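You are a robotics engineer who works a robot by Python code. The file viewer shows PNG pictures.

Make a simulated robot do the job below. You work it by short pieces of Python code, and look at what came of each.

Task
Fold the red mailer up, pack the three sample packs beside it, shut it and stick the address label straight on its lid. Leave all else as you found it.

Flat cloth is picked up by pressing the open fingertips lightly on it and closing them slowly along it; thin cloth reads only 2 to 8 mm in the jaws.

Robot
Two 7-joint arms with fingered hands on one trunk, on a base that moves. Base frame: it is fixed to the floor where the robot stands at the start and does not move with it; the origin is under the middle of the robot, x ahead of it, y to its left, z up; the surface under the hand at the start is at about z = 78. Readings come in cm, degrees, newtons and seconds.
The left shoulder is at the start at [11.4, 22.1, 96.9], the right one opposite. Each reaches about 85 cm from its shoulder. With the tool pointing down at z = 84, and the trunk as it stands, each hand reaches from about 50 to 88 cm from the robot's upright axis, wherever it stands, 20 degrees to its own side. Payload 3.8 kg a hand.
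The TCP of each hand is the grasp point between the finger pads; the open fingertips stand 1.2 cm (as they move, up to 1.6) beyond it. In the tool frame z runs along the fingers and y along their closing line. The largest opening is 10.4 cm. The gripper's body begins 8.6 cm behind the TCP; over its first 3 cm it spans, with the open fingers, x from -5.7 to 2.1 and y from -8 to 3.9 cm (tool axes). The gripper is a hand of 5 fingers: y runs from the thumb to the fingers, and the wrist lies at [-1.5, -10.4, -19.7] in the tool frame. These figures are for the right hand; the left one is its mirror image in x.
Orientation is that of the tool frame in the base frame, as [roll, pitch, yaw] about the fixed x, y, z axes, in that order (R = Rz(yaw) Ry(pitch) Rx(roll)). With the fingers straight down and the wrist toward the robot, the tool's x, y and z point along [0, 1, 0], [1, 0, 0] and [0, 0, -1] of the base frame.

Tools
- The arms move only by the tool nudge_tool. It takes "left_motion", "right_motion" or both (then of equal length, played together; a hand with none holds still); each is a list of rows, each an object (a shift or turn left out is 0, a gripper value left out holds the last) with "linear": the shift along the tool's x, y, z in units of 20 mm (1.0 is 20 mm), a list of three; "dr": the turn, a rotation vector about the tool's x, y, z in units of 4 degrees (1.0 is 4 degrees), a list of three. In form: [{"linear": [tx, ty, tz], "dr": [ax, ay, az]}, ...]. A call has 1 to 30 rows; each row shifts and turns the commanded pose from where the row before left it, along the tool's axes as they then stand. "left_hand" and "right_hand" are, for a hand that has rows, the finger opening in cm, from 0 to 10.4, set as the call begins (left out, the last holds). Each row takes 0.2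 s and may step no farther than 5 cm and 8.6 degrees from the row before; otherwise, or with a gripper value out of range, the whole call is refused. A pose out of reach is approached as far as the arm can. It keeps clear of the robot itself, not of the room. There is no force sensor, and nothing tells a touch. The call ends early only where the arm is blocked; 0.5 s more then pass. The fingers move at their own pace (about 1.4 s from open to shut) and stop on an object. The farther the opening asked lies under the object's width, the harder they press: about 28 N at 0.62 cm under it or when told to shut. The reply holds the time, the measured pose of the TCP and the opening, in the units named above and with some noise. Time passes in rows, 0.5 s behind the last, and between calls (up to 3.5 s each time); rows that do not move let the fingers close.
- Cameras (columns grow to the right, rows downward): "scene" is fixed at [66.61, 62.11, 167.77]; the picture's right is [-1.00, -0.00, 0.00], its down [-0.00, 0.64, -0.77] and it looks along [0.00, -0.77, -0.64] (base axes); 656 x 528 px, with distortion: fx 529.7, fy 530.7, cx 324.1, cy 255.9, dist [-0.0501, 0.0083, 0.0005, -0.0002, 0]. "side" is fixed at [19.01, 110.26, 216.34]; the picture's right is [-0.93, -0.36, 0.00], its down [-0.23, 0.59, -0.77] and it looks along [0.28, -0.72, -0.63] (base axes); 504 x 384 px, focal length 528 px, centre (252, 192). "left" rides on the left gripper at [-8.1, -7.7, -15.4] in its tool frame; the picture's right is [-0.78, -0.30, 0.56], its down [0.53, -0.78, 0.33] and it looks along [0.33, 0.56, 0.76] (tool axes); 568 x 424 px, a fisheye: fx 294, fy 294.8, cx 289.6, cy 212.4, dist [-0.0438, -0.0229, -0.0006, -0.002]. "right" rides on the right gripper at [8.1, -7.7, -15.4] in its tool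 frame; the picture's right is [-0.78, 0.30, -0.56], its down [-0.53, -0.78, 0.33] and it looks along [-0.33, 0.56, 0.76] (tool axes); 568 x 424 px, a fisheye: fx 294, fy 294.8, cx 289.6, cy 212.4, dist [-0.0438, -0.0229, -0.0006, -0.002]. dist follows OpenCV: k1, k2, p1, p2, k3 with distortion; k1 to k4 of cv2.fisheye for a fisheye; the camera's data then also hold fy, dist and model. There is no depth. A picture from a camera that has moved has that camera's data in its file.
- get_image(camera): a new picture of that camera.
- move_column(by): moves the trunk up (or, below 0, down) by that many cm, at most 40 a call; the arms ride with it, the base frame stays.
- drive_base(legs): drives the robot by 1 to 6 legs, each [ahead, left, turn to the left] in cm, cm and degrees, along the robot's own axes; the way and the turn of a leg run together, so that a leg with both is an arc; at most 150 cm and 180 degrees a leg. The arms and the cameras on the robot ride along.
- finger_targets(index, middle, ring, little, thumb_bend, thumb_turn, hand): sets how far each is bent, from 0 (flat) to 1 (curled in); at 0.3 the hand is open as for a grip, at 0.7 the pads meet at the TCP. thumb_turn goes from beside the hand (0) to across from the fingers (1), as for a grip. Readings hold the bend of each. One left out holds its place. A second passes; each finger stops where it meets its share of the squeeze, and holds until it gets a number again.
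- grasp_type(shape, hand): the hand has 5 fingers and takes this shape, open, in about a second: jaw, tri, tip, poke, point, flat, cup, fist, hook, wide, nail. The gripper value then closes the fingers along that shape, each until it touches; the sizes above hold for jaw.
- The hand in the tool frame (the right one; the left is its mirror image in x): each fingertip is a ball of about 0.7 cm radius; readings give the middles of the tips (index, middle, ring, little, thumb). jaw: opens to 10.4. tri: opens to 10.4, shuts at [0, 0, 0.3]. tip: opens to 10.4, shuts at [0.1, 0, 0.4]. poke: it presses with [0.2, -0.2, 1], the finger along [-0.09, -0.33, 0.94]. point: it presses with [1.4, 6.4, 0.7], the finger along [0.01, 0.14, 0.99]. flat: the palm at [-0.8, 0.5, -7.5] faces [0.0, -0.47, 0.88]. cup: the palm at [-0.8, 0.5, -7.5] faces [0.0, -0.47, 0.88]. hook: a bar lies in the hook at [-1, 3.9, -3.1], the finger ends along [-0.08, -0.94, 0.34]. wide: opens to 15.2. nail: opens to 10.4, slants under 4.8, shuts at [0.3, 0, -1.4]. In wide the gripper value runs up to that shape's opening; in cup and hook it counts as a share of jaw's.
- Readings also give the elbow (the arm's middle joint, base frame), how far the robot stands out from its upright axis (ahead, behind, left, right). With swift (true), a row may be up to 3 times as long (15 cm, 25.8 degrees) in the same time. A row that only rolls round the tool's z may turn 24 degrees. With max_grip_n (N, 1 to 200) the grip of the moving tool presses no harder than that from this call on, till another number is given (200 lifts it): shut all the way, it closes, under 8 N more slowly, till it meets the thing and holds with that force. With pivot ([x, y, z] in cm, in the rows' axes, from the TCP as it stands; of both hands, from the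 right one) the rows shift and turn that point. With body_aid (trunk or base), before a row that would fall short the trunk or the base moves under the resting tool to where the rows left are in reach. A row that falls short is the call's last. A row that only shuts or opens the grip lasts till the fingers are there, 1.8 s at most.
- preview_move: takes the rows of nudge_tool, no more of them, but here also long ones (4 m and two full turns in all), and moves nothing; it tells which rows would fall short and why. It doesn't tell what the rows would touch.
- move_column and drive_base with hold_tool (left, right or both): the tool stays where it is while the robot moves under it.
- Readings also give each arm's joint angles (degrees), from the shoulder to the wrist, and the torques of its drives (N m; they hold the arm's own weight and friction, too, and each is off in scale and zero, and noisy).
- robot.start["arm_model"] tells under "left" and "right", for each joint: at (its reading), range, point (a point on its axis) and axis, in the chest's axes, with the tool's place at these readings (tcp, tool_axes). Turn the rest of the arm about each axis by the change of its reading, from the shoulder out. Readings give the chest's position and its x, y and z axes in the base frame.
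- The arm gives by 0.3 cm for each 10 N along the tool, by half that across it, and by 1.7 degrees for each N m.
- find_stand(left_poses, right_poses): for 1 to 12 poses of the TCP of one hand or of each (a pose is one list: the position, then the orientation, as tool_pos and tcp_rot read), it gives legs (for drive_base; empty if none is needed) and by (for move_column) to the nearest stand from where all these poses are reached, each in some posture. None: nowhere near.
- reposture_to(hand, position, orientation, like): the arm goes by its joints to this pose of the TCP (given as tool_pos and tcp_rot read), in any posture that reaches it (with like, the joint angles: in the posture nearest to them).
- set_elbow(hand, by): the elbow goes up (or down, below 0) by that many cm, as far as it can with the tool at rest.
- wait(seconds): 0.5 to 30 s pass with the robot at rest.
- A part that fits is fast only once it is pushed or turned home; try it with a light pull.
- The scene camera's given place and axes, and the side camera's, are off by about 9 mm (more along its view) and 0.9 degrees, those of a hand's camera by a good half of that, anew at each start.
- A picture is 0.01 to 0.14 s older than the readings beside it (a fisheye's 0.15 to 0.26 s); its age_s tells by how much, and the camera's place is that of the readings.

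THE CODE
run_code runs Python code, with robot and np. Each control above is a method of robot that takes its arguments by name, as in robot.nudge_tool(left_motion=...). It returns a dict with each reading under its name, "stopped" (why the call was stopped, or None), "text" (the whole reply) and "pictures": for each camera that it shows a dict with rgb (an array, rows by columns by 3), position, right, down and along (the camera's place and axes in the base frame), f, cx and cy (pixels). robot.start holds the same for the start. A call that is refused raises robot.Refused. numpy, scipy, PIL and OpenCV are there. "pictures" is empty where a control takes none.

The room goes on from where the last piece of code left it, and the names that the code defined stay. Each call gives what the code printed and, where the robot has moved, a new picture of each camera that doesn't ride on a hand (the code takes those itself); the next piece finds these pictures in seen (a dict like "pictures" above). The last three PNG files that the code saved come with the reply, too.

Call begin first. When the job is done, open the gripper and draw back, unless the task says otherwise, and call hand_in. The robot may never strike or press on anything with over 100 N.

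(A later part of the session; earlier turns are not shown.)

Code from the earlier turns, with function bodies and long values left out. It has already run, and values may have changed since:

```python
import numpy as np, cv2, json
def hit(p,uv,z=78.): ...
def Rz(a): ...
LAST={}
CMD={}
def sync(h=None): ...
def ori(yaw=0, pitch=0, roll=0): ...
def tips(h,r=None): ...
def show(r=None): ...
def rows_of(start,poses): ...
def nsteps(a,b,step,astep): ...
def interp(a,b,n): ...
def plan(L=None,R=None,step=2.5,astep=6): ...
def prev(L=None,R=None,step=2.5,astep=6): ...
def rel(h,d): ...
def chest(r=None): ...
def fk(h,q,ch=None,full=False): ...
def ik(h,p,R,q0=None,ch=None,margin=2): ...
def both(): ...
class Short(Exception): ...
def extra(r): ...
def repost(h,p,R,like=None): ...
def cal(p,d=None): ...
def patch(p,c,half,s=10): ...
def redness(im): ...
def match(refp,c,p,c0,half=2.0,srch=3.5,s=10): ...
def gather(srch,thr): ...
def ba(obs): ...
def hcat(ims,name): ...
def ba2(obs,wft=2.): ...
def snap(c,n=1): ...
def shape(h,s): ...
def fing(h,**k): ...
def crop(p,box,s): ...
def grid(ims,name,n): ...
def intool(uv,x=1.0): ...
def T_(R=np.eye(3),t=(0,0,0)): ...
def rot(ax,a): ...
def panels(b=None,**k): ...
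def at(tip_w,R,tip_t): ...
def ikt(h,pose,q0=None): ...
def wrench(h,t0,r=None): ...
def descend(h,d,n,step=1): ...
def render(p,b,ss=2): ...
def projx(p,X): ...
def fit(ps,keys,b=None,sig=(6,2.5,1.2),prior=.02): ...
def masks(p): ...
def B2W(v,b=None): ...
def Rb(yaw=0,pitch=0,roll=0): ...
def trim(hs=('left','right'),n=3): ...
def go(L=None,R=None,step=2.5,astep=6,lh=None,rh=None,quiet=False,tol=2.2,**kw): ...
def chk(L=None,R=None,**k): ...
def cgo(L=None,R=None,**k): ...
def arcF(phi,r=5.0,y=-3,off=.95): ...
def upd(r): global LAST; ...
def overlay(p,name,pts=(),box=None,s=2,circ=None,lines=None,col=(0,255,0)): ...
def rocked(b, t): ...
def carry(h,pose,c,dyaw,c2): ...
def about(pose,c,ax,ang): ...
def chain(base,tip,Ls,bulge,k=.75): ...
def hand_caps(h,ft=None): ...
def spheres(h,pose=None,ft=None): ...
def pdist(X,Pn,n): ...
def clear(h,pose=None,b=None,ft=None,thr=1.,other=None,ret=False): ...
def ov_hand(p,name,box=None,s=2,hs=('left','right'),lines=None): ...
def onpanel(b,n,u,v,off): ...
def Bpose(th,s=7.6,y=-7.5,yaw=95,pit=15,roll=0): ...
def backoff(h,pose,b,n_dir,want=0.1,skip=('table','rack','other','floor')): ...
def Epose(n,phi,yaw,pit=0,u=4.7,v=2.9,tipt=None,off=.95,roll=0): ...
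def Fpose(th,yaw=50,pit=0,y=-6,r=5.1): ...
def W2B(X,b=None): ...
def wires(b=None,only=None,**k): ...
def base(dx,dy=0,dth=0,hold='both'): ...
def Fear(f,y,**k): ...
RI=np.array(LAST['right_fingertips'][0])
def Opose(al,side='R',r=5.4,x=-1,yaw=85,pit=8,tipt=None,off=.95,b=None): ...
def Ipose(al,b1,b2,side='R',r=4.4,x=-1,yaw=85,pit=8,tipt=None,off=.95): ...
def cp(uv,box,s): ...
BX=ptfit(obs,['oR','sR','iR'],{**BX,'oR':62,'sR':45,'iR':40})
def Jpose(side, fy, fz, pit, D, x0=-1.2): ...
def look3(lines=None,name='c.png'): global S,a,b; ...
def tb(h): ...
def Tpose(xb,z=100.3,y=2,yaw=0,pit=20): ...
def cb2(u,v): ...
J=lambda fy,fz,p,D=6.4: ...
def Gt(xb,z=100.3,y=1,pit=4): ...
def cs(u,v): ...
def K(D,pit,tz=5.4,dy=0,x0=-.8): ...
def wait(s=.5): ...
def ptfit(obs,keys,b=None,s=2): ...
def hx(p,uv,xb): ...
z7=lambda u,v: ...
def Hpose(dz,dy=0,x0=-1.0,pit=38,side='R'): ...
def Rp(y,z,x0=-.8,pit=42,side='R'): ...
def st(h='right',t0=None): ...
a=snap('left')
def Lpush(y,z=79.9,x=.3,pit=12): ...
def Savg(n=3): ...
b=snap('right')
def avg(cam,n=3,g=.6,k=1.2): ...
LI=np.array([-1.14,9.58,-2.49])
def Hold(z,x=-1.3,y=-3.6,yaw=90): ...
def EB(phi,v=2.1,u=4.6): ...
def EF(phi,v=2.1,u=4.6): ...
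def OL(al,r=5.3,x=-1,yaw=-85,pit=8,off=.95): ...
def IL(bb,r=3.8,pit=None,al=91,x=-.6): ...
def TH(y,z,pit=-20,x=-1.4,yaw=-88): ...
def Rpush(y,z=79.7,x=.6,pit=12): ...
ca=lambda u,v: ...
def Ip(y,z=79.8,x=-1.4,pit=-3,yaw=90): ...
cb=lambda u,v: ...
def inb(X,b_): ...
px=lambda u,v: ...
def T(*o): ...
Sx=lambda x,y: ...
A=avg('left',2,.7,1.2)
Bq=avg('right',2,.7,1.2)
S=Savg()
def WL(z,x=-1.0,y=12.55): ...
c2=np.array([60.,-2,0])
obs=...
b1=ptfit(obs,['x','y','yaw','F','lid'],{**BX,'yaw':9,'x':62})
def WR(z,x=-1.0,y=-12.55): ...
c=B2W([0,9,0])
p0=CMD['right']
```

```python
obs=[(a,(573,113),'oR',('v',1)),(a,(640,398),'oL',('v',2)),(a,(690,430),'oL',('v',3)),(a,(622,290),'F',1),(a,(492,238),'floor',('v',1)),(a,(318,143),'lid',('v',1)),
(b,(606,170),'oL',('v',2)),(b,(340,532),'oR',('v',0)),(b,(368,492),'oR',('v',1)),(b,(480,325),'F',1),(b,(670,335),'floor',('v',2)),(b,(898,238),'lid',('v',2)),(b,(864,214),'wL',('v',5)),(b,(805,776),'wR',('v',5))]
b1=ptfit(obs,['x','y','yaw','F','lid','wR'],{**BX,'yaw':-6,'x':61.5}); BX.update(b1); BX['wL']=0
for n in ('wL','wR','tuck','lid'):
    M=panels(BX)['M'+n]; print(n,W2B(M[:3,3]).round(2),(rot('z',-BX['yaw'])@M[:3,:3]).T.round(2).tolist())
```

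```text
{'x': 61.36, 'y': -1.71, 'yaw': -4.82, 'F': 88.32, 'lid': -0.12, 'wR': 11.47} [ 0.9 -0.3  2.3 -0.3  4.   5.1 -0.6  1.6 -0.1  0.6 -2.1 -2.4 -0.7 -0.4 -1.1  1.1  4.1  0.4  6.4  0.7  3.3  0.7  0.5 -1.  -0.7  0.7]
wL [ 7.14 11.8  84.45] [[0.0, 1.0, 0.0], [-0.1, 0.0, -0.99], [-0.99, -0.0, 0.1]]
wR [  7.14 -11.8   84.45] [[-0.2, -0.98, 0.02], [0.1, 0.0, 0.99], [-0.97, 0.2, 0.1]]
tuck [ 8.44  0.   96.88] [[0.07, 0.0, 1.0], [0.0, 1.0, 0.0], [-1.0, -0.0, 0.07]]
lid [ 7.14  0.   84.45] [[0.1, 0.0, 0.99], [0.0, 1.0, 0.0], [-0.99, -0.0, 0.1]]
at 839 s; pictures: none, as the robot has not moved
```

```python
def Wp(side,th,r=4.1,s=5.0,yaw=None,pit=18,off=.95,b=None):
    sg=1 if side=='L' else -1; b={**(b or BX),'w'+side:th}
    yaw=np.interp(th,[-15,30,110],[93,90,72]) if yaw is None else yaw
    return at(onpanel(b,'w'+side,r,-sg*s,-off),Rb(-sg*yaw,pit),LI if side=='L' else RI)
shape('left','point'); fing('left',index=0)
base(10,0)
def Hold(z,x=-1.2,y=-3.0,yaw=72): return (B2W([x,y,z]),Rb(yaw,0))
go(R=Hold(90),rh=10.4,max_grip_n=200,step=2.5,quiet=True); wait(1)
print(clear('right',Hold(79.4),BX,thr=1.2),clear('right',Hold(84),BX,thr=1.2))
for th in (-15,0,30,60,90,112):
    p=Wp('L',th); print(th,(p[0]+p[1]@LI).round(1),clear('left',p,{**BX,'wL':max(th,0)},thr=1.0))
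path=[at(B2W([3,21,89.5]),Rb(-90,18),LI),at(B2W([9.8,20,89.5]),Rb(-93,18),LI),Wp('L',-15)]
for p in plan(L=path)['left']: 
    c=clear('left',p,BX,thr=1.0)
    if c: print((p[0]+p[1]@LI).round(1),c)
prev(L=path+[Wp('L',t) for t in (0,30,60,90,112)]);
```

```text
chest [13.78  0.01 98.36] [5.38, -2.12, -20.4]
{'floor': (0.0, 'mid3'), 'table': (0.3, 'mid3')} {}
-15 [72.3 12.9 89.2] {'wL': (0.9, 'idx2')}
0 [71.3 13.4 89.3] {'wL': (-0.1, 'idx2')}
30 [69.1 13.5 89.5] {'wL': (-0.0, 'idx3')}
60 [67.2 12.5 89.7] {'wL': (-0.0, 'idx3')}
90 [66.  10.7 89.8] {'wL': (0.0, 'idx3')}
112 [65.8  9.1 89.9] {'wL': (0.0, 'idx3')}
[66.1 19.  89.5] {'label': (2.4, 'th1')}
[72.3 12.9 89.2] {'wL': (0.9, 'idx2')}
left hand would fall short: row 10 (row 10: the arm is stretched; short by 2.2 cm and 1.0 degrees; another posture of the arm reaches the last pose; with body_aid the robot looks for a place from which the rows are in reach)
left fingertips at the last pose, as now bent (base frame): [[64.8, -14.5, 89.8], [68.3, -4.1, 89.7], [69.9, -3.9, 90.0], [71.1, -3.9, 90.5], [65.0, -8.2, 87.9]]
at 848 s; pictures: scene, side
```

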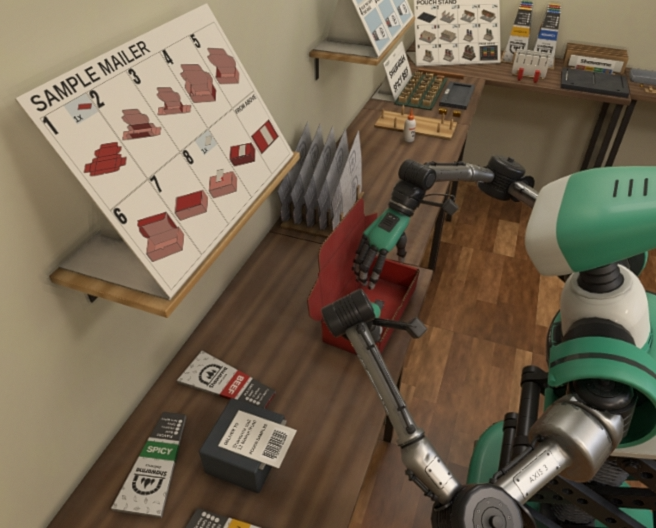

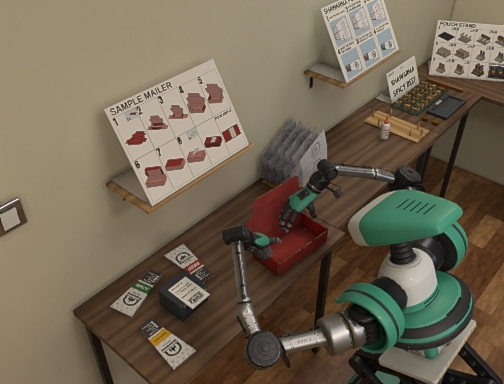

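```python
base(3.5,0)
path=[at(B2W([3,19.5,90]),Rb(-88,18),LI),at(B2W([9.8,19.3,90]),Rb(-90,18),LI),Wp('L',-15)]
r=prev(L=path+[Wp('L',t) for t in (0,30,60,90,112)])
go(R=Hold(80.3),step=1.5,quiet=True); T0=np.array(LAST['right_joint torques'])
go(R=Hold(77.8),step=.5,quiet=True); st('right')
if 'every row' in r['text']:
    go(L=path,step=1.5); TL=np.array(LAST['left_joint torques']); look3(wires(BX))
```

```text
chest [17.12  0.06 98.62] [9.0, -3.48, -20.1]
every row is in reach
left fingertips at the last pose, as now bent (base frame): [[64.8, -14.6, 89.9], [68.3, -4.1, 89.8], [69.9, -3.9, 90.1], [71.1, -3.9, 90.5], [65.0, -8.2, 88.0]]
[-1.2 -3.  77.8] err [0.01 0.18 1.37] F [ 3.1  0.5 21.8] tipz [79.02 79.05 79.28 81.28 78.81]
left [74.67 20.82 83.82]  err [ 0.14 -0.23 -0.07] ang 0.2 gap 5.13 q [99.5, 33.9, -54.6, 44.2, 118.1, -99.9, -82.2]
right [59.93 -4.71 79.34]  err [ 0.01 -0.11  1.54] ang 2.2 gap 9.56 q [99.1, 52.0, -74.3, 118.7, 86.5, -60.0, -1.9]
at 861 s; pictures: scene, side, a.png, b.png, c.png
```

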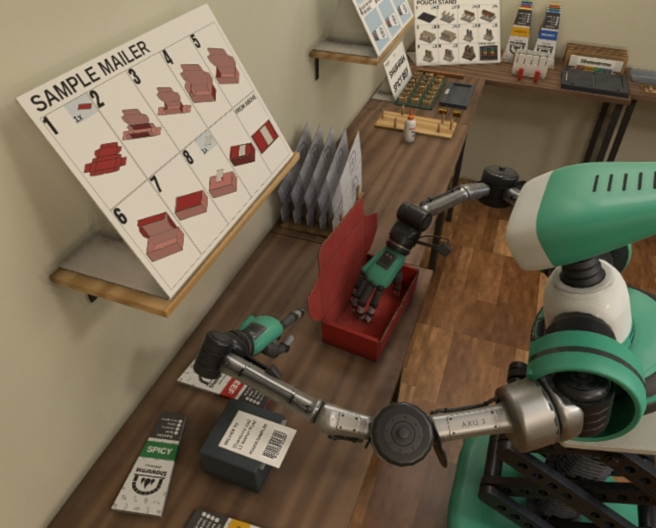

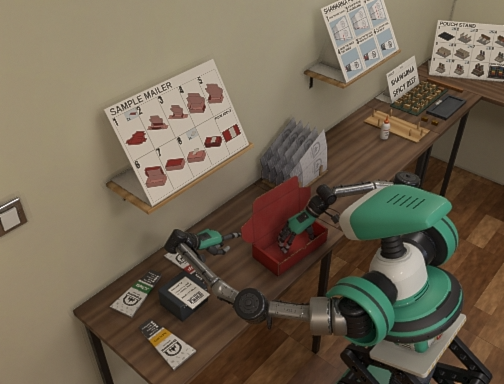

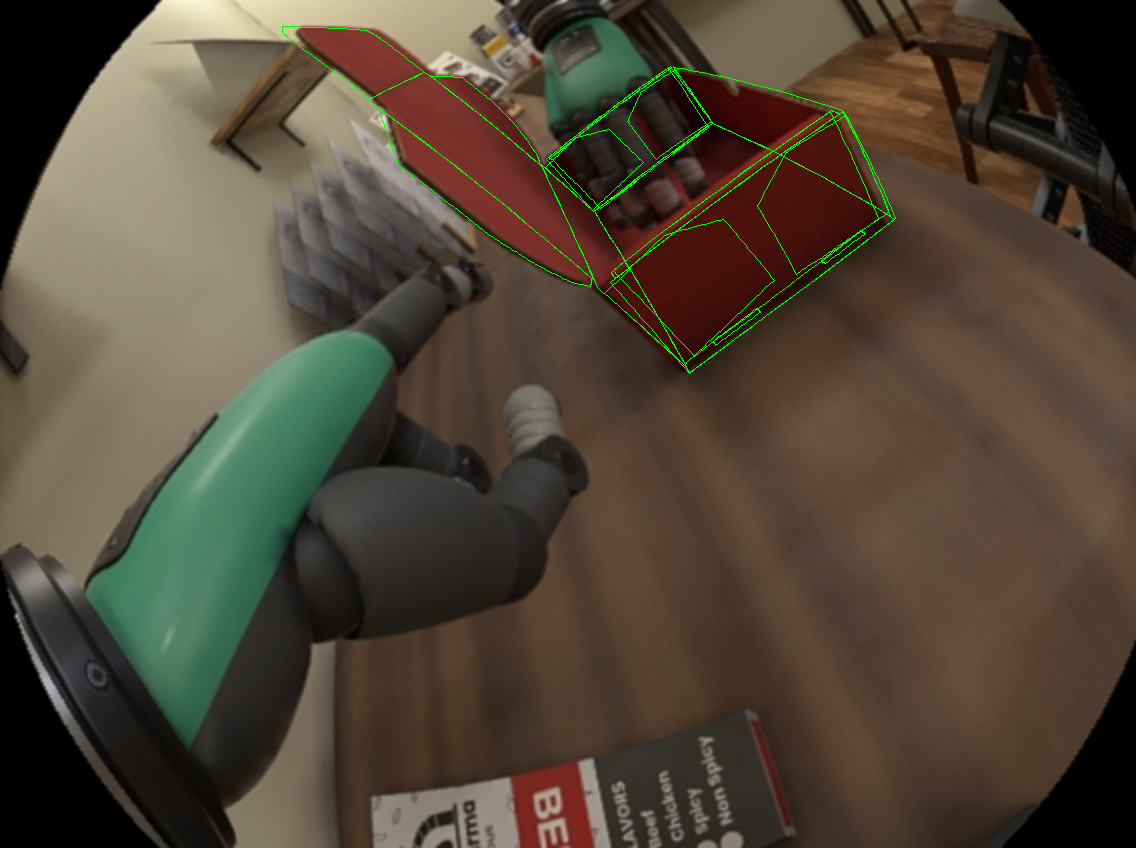

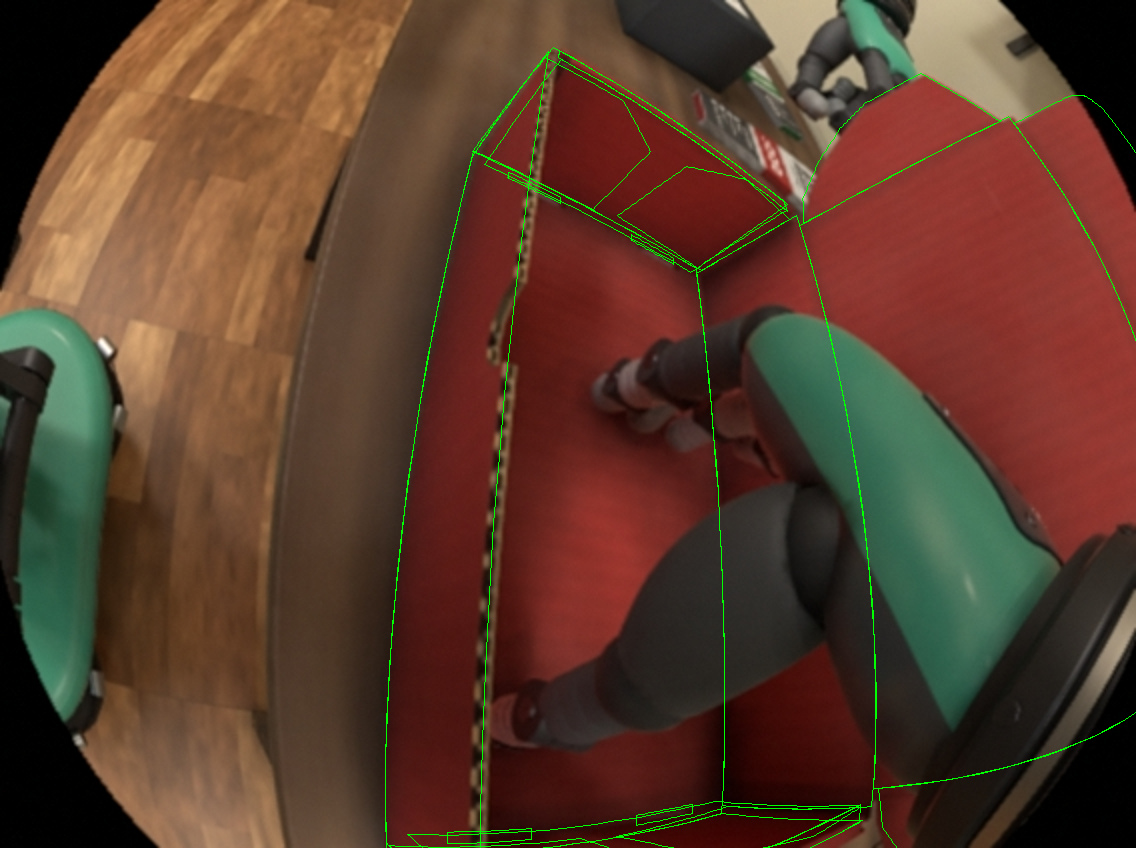

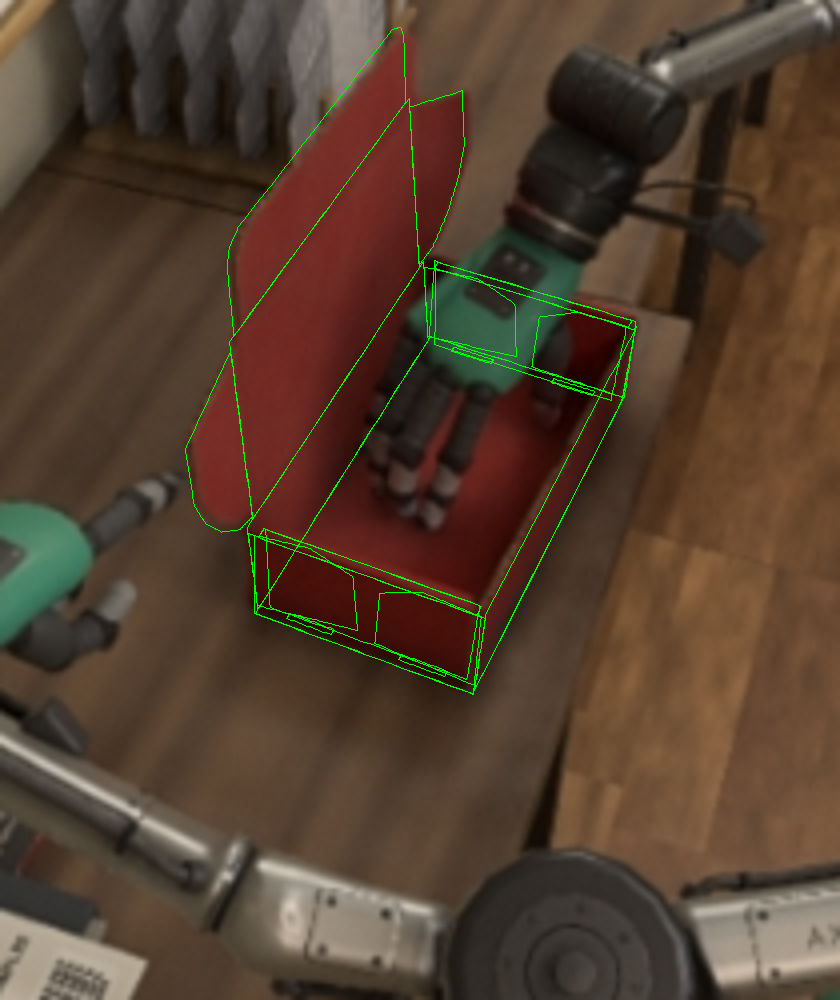

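```python
go(L=[Wp('L',t) for t in (0,15,30,42,55)],step=.6); print(wrench('left',TL))
look3(wires(BX,wL=55,only=['lid','wL','tuck','B','oL']))
```

```text
left [68.58 21.21 84.3 ]  err [ 0.09  0.09 -0.08] ang 0.5 gap 4.93 q [87.8, 53.8, -50.7, 78.8, 123.6, -84.8, -65.8]
right [59.91 -4.68 79.34]  err [ 0.   -0.09  1.54] ang 2.2 gap 9.38 q [99.0, 52.1, -74.3, 118.7, 86.7, -59.9, -2.1]
[ 3.1  -1.06  2.17]
at 867 s; pictures: scene, side, a.png, b.png, c.png
```

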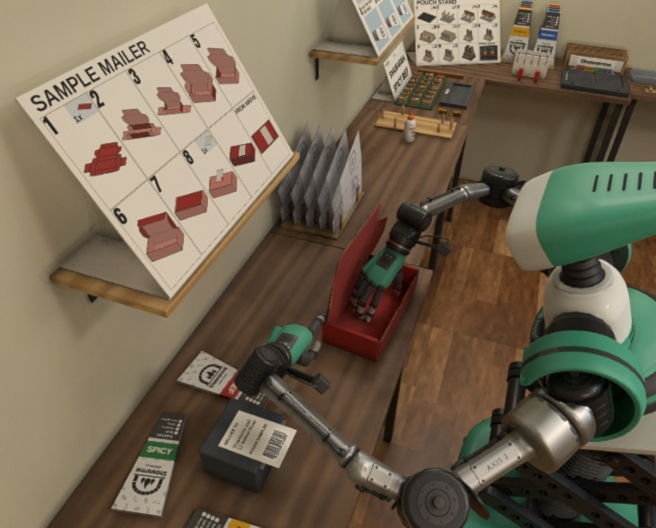

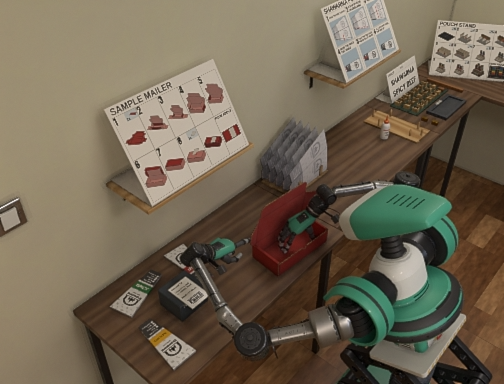

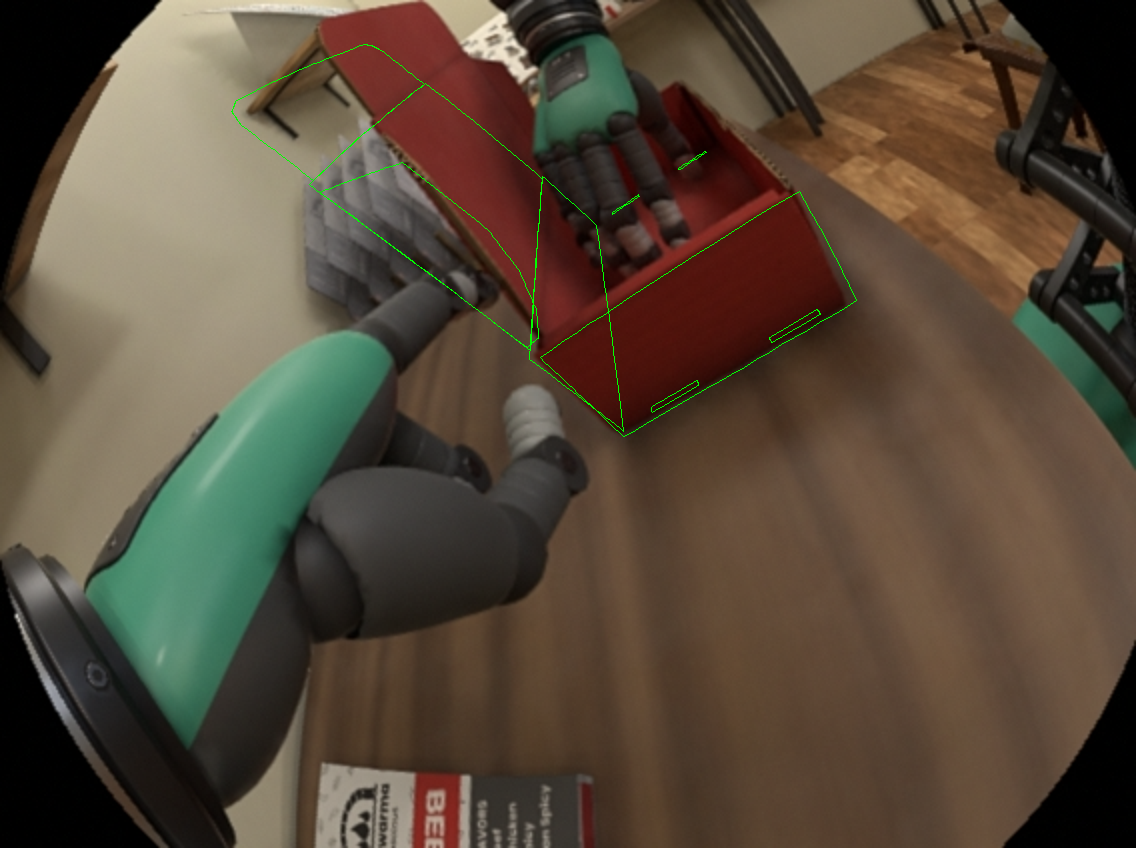

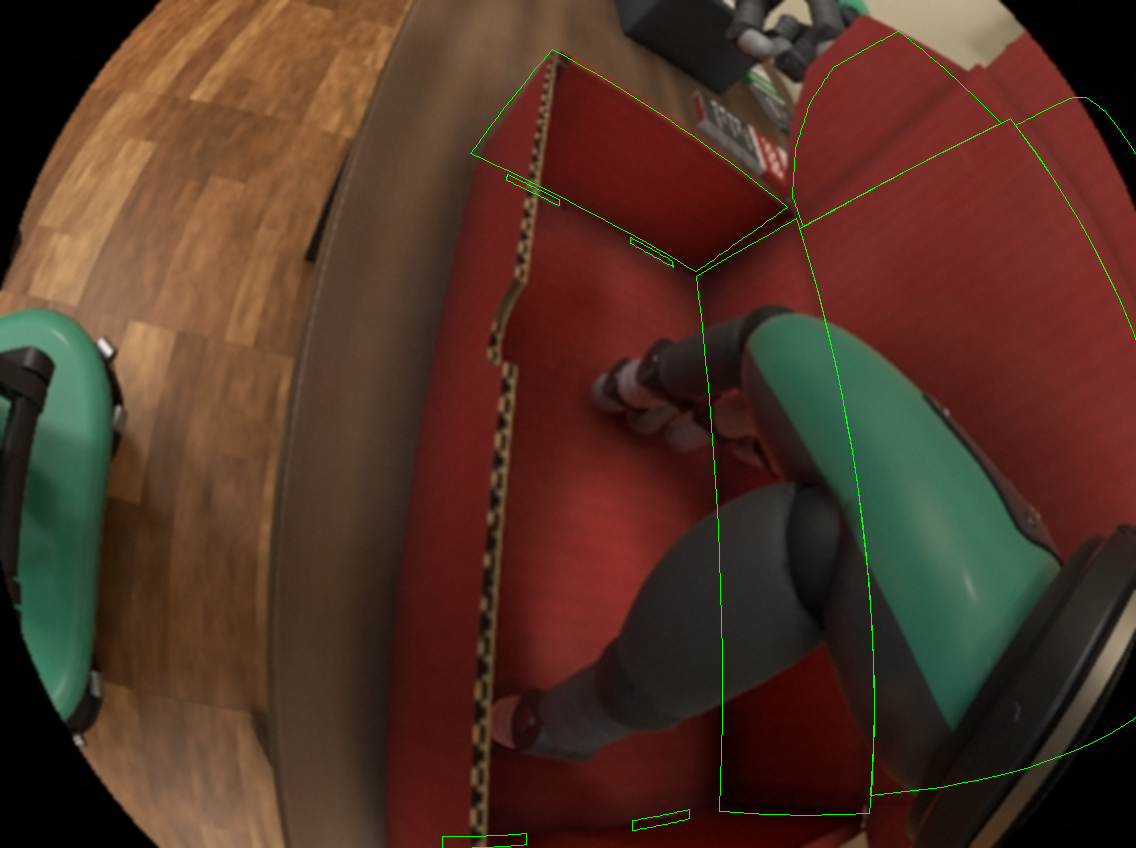

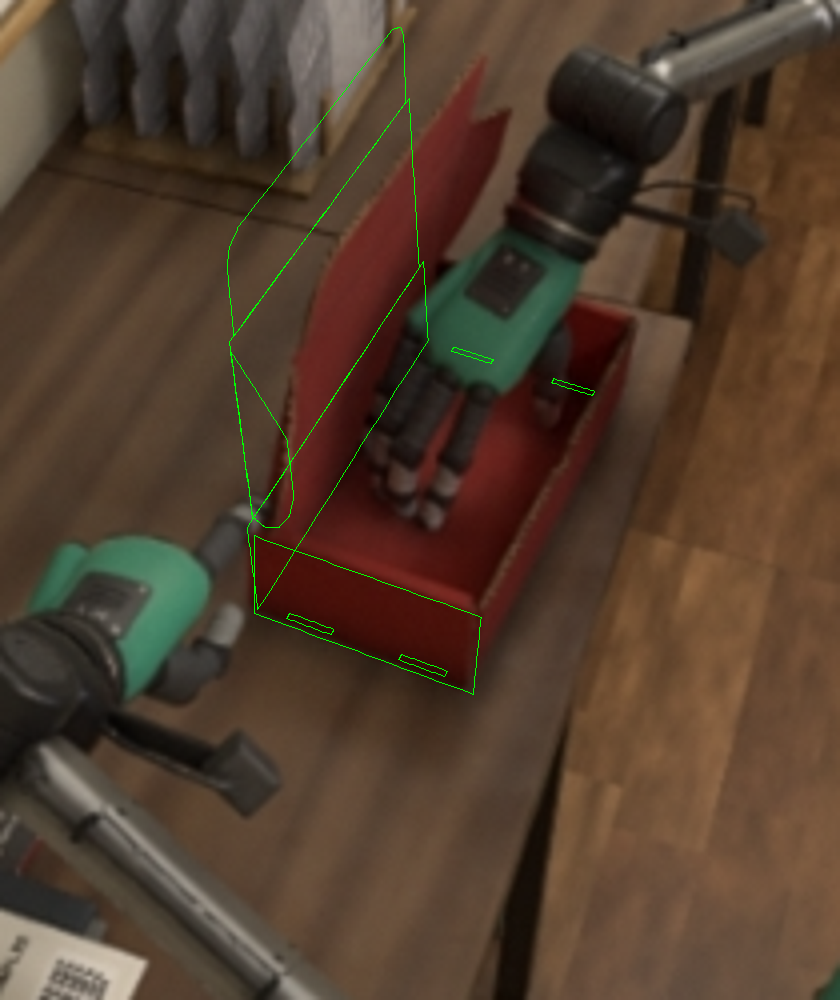

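```python
obs=[(b,(861,15),'wL',('v',5)),(b,(982,66),'lid',('v',2)),(b,(905,135),'lid',2),(b,(803,212),'B',('v',2)),(a,(365,118),'lid',('v',2)),(a,(468,55),'lid',('v',1)),(a,(503,63),'wR',('v',5))]
b2=ptfit(obs,['B','lid','wL'],{**BX,'lid':14,'wL':30})
M=panels(b2)['MwL']; print((np.linalg.inv(M)@np.r_[tips('left')[0],1]).round(2))
```

```text
{'B': 85.08, 'lid': 15.19, 'wL': 24.42} [-0.1  0.1 -3.5 -1.1 -2.1 -3.7  2.6  1.2  3.5 -3.3 -0.4 -2.4  0.6]
[ 3.57 -5.2  -0.26  1.  ]
at 867 s; pictures: none, as the robot has not moved
```

```python
def Wq(side,th,**k): return Wp(side,th,b={**BX,'B':85,'lid':np.interp(th,[0,20,35,60,90,112],[0,10,15,13,7,2])},**k)
go(L=[Wq('L',t,r=r_) for t,r_ in ((45,3.8),(58,4.0),(70,4.1),(80,4.1),(90,4.1))],step=.6); print(wrench('left',TL))
look3(wires({**BX,'B':85,'lid':7},wL=90,only=['lid','wL','tuck','B','oL']))
```

```text
left [65.12 19.26 83.93]  err [ 0.05  0.08 -0.05] ang 0.2 gap 5.25 q [83.8, 64.5, -51.6, 96.9, 124.3, -70.9, -55.8]
right [59.94 -4.57 79.35]  err [0.02 0.03 1.55] ang 2.0 gap 9.42 q [99.3, 52.0, -74.1, 118.7, 86.8, -60.2, -2.0]
[ 0.74 -2.58  3.26]
at 872 s; pictures: scene, side, a.png, b.png, c.png
```

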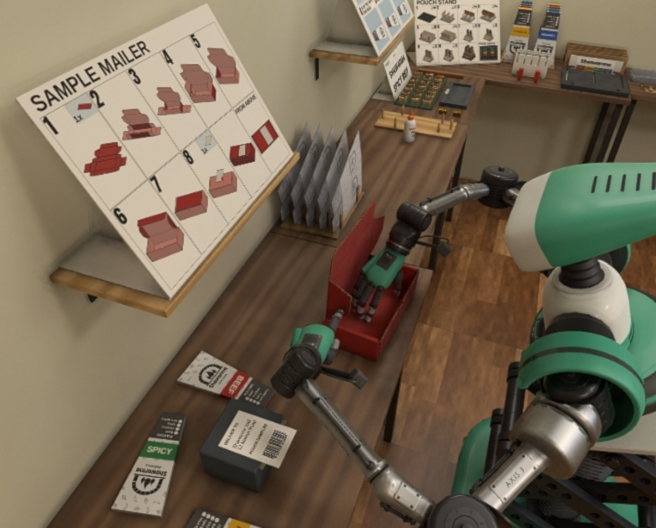

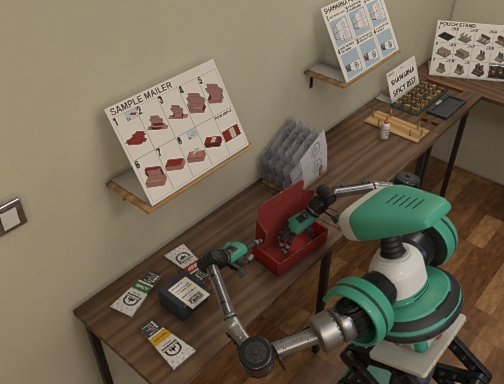

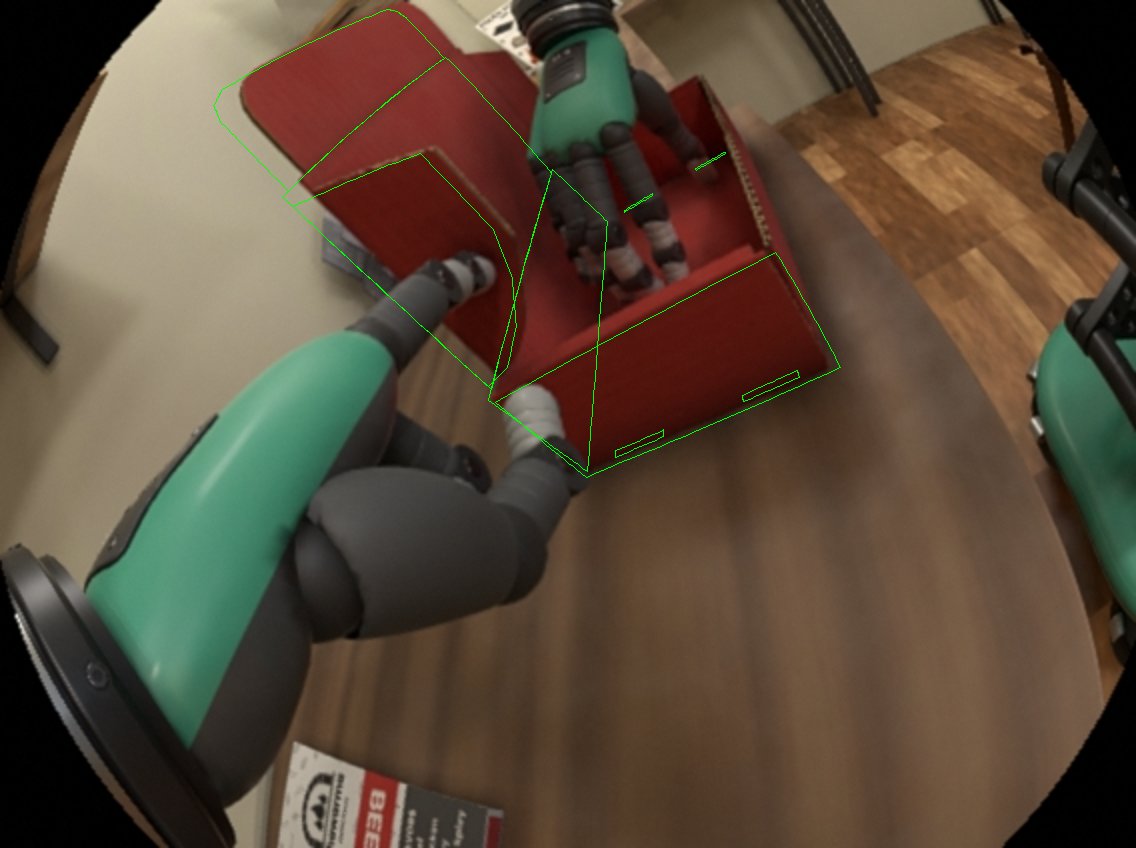

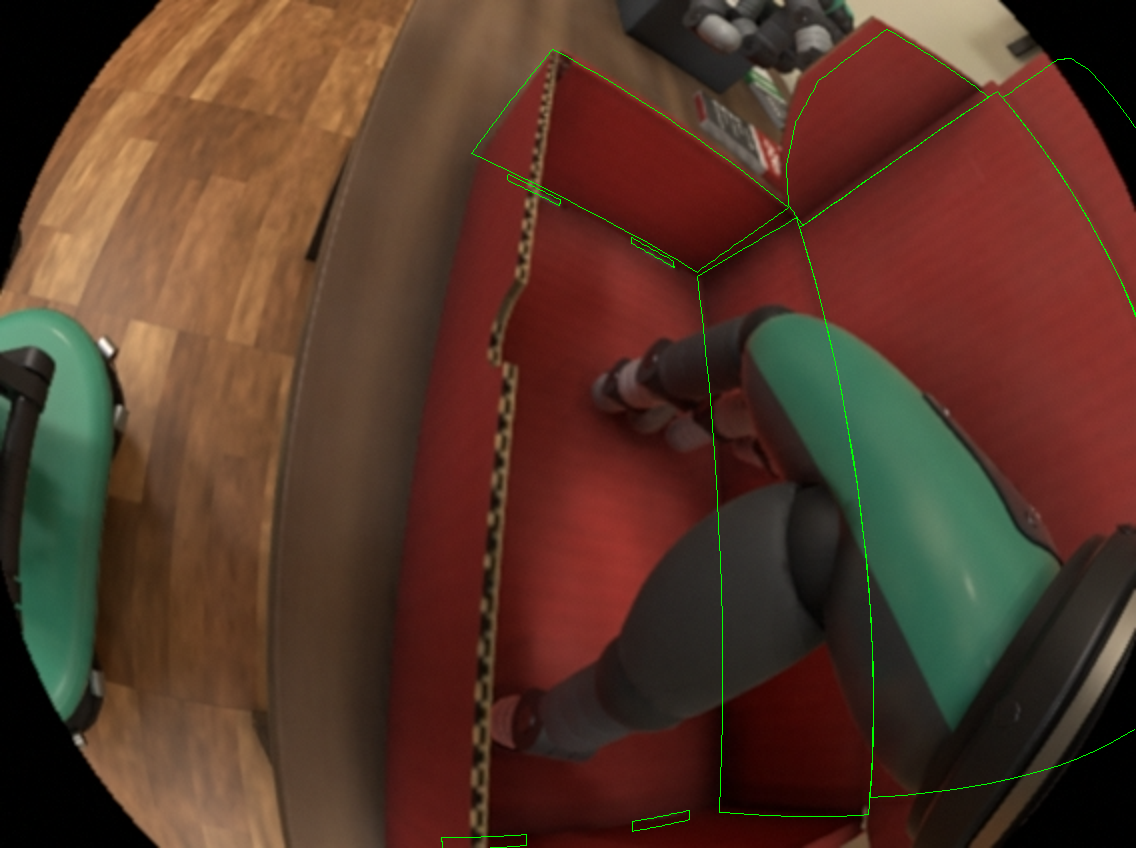

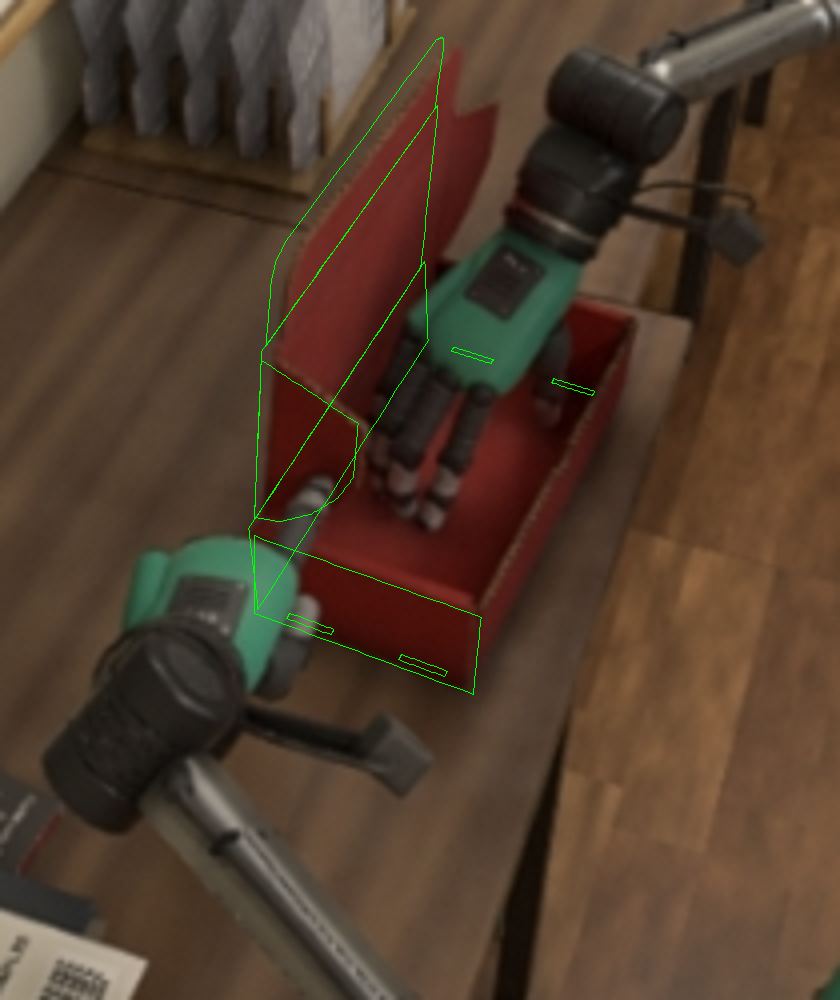

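```python
go(L=[Wq('L',t) for t in (100,110,119)],step=.5); print(wrench('left',TL))
a1=snap('left'); b1_=snap('right')
go(L=[Wq('L',t) for t in (100,80,62)]+[at(B2W([3,18,90]),Rb(-80,18),LI)],step=1)
look3(wires({**BX,'B':85,'lid':4},wL=75,only=['lid','wL','tuck','B','oL']))
overlay(a1,'b.png',lines=wires({**BX,'B':85,'lid':2},wL=115,only=['lid','wL','tuck','B','oL']))
```

```text
left [64.8  17.13 84.35]  err [0.07 0.12 0.02] ang 0.2 gap 4.72 q [83.5, 65.3, -51.8, 102.4, 121.0, -65.0, -48.8]
right [59.96 -4.61 79.35]  err [ 0.05 -0.01  1.55] ang 2.0 gap 9.29 q [99.3, 52.0, -74.1, 118.7, 86.9, -60.3, -2.2]
[-1.39 -1.58  5.72]
left [66.34 24.41 84.64]  err [ 0.1   0.02 -0.03] ang 0.2 gap 5.19 q [84.2, 62.9, -48.4, 86.1, 126.5, -81.8, -64.3]
right [59.95 -4.58 79.33]  err [0.04 0.01 1.53] ang 1.8 gap 9.26 q [99.4, 51.8, -74.2, 118.5, 86.9, -60.5, -2.2]
at 878 s; pictures: scene, side, a.png, c.png, b.png
```

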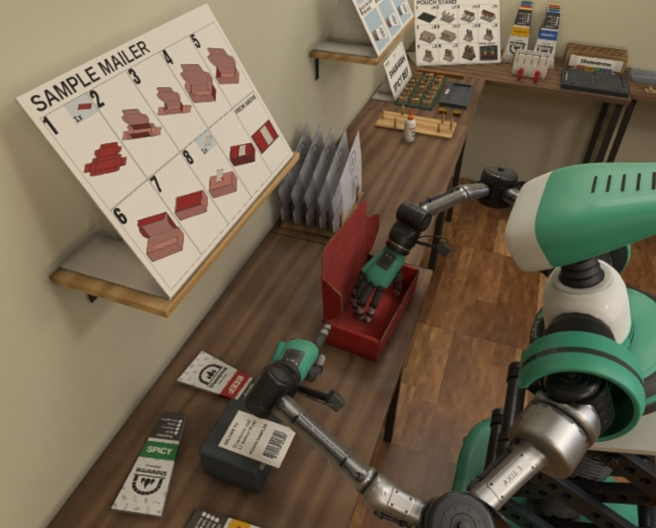

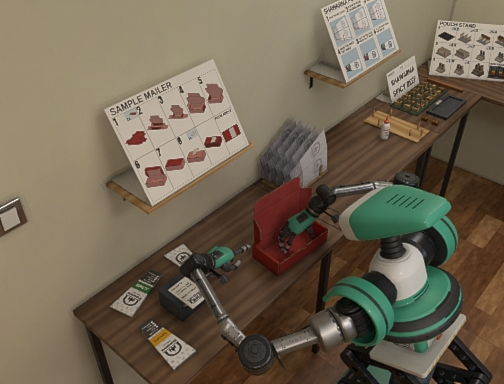

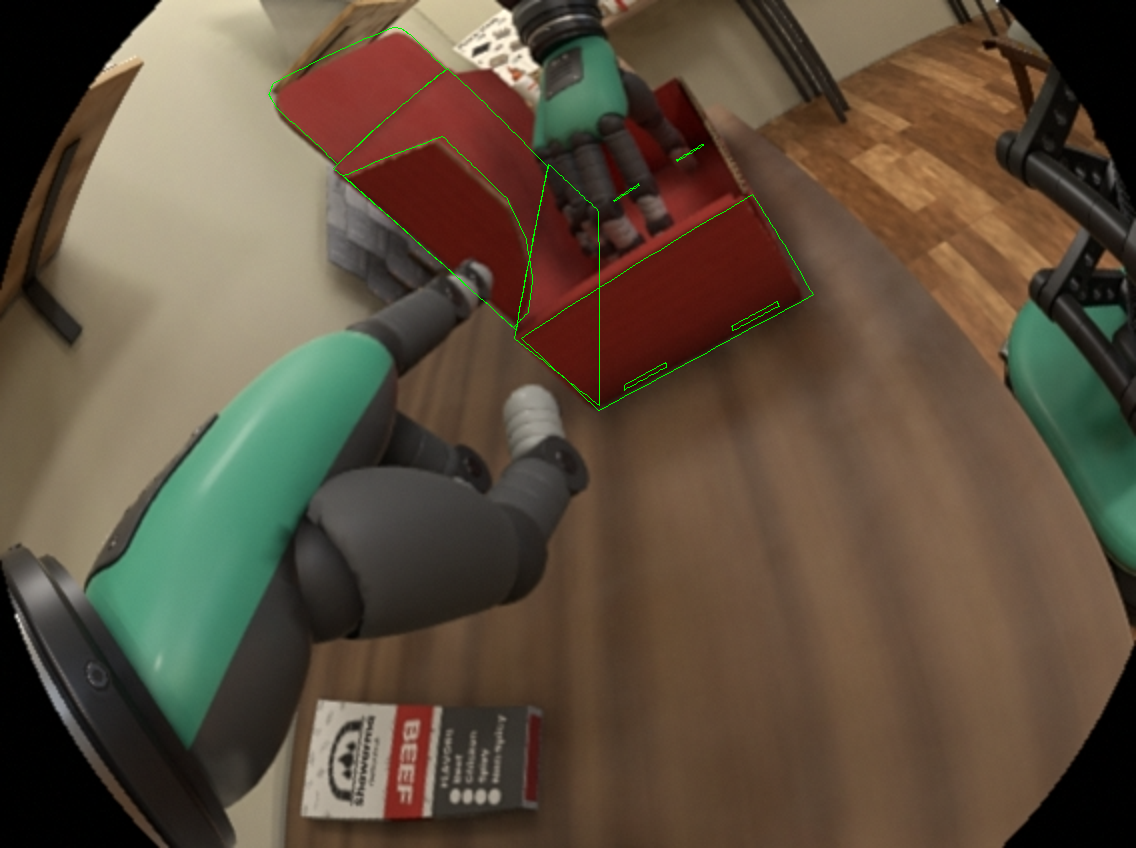

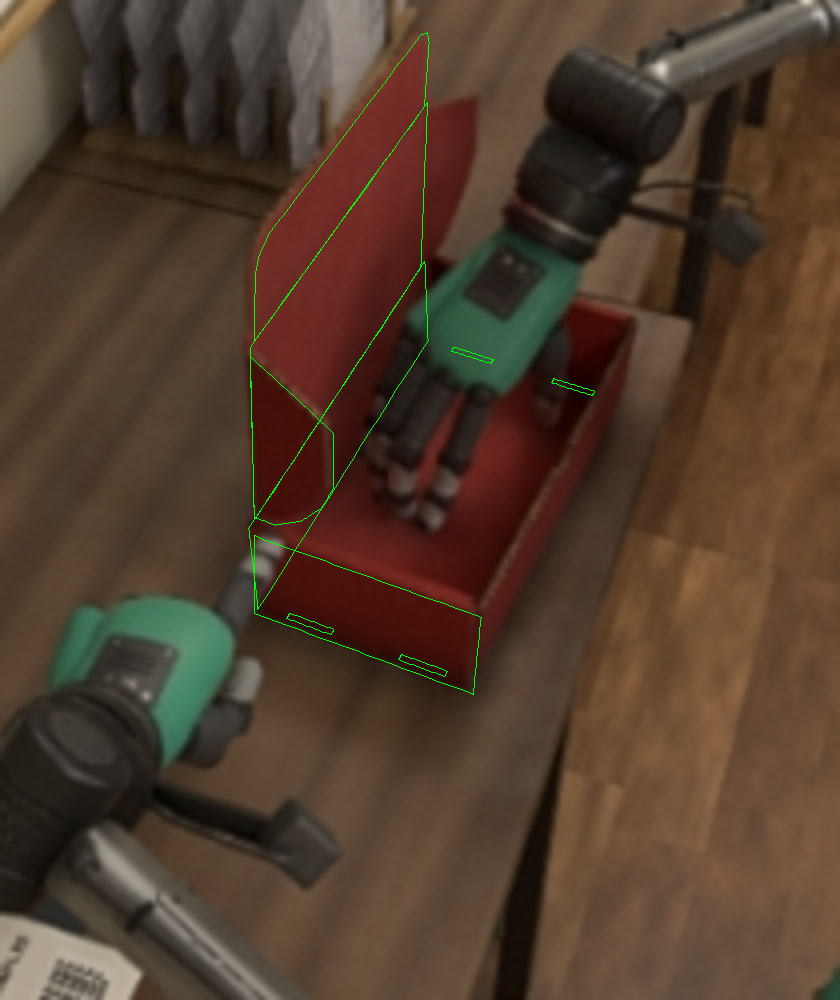

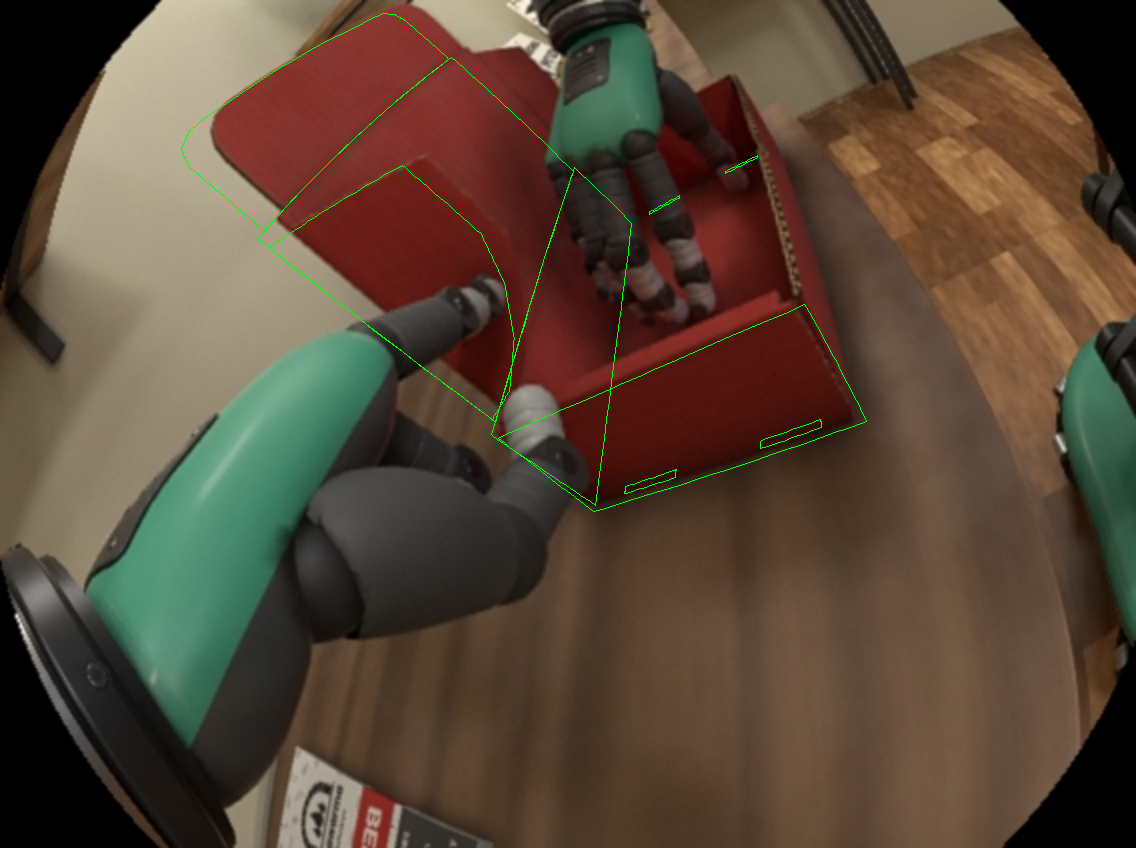

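```python
BX.update(wL=72,lid=3,B=85)
go(R=Hold(80.5),step=1,quiet=True); go(R=[Hold(88,x=-2),(B2W([-5,-14,93]),Rb(80,0))],step=2,quiet=True)
go(R=at(B2W([0,-21,90.5]),Rb(85,18),RI),L=(B2W([-8,22,93]),Rb(-65,0)),step=2.5,quiet=True)
shape('right','point'); fing('right',index=0); shape('left','jaw')
def HoldL(z,x=-1.4,y=0,yaw=-60): return (B2W([x,y,z]),Rb(yaw,0))
print(clear('left',HoldL(79.4),BX,thr=1.0),clear('left',HoldL(79.4),{**BX,'lid':18},thr=1.0))
pathL=[(B2W([-8,2,92]),Rb(-60,0)),HoldL(88,x=-3),HoldL(86),HoldL(80.3)]
for p in plan(L=pathL)['left']: 
    c=clear('left',p,BX,thr=.6)
    if c: print('L',p[0].round(1),c)
path=[at(B2W([3,-19.8,90]),Rb(88,18),RI),at(B2W([9.6,-19.5,90]),Rb(90,18),RI),Wp('R',-10)]
for p in plan(R=path)['right']: 
    c=clear('right',p,BX,thr=1.0)
    if c: print('R',(p[0]+p[1]@RI).round(1),c)
prev(L=pathL); prev(R=path+[Wq('R',t) for t in (10,30,60,90,119)]);
```

```text
{'floor': (0.0, 'mid3'), 'F': (0.4, 'th1'), 'B': (0.7, 'lit2'), 'lid': (1.0, 'lit2'), 'table': (0.3, 'mid3')} {'floor': (0.0, 'mid3'), 'F': (0.4, 'th1'), 'B': (0.7, 'lit2'), 'lid': (0.7, 'lit1'), 'table': (0.3, 'mid3')}
L [60.  -1.6 80.3] {'F': (0.6, 'th2')}
every row is in reach
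left fingertips at the last pose, as now bent (base frame): [[55.6, -28.4, 80.0], [57.3, -28.2, 79.9], [59.0, -28.1, 80.3], [60.4, -27.3, 81.9], [55.1, -16.5, 80.2]]
every row is in reach
right fingertips at the last pose, as now bent (base frame): [[55.2, -34.0, 89.5], [49.4, -43.4, 89.4], [50.2, -44.7, 89.8], [51.0, -45.7, 90.3], [50.4, -38.1, 87.6]]
at 892 s; pictures: scene, side
```

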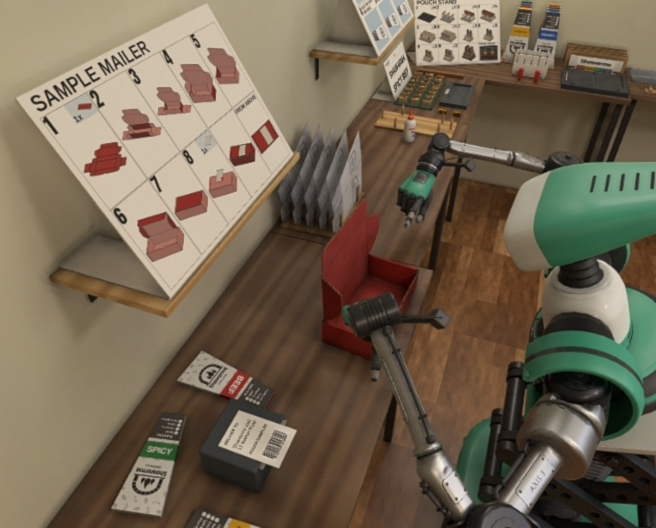

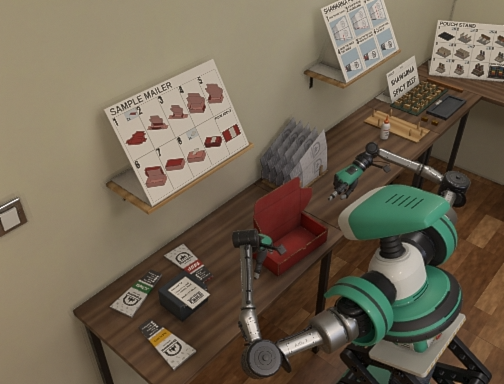

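```python
def HoldL(z,x=-1.3,y=0,yaw=-66): return (B2W([x,y,z]),Rb(yaw,0))
print(clear('left',HoldL(79.4),{**BX,'lid':18},thr=1.0))
go(L=[(B2W([-8,2,92]),Rb(-66,0)),HoldL(88,x=-3),HoldL(86),HoldL(80.3)],step=2,quiet=True); TL=np.array(LAST['left_joint torques'])
go(L=HoldL(77.9),step=.5,quiet=True); st('left',TL)
go(R=path,step=1.5); T0=np.array(LAST['right_joint torques']); look3(wires(BX))
```

```text
{'floor': (0.0, 'mid3'), 'F': (0.9, 'th1'), 'B': (0.9, 'lit2'), 'lid': (0.8, 'lit1'), 'table': (0.3, 'mid3')}
[-1.3 -0.  77.9] err [ 0.11 -0.23  1.25] F [ 0.6  0.8 21.3] tipz [79.03 79.04 79.35 81.19 78.89]
left [60.12 -1.79 79.31]  err [ 0.06 -0.19  1.41] ang 1.9 gap 9.34 q [94.8, 38.9, -70.1, 112.6, 81.2, -64.7, -0.3]
right [ 69.53 -26.31  84.16]  err [-0.19  0.14  0.09] ang 0.3 gap 5.07 q [96.8, 57.7, -63.6, 71.0, 131.1, -86.2, -74.2]
at 900 s; pictures: scene, side, a.png, b.png, c.png
```

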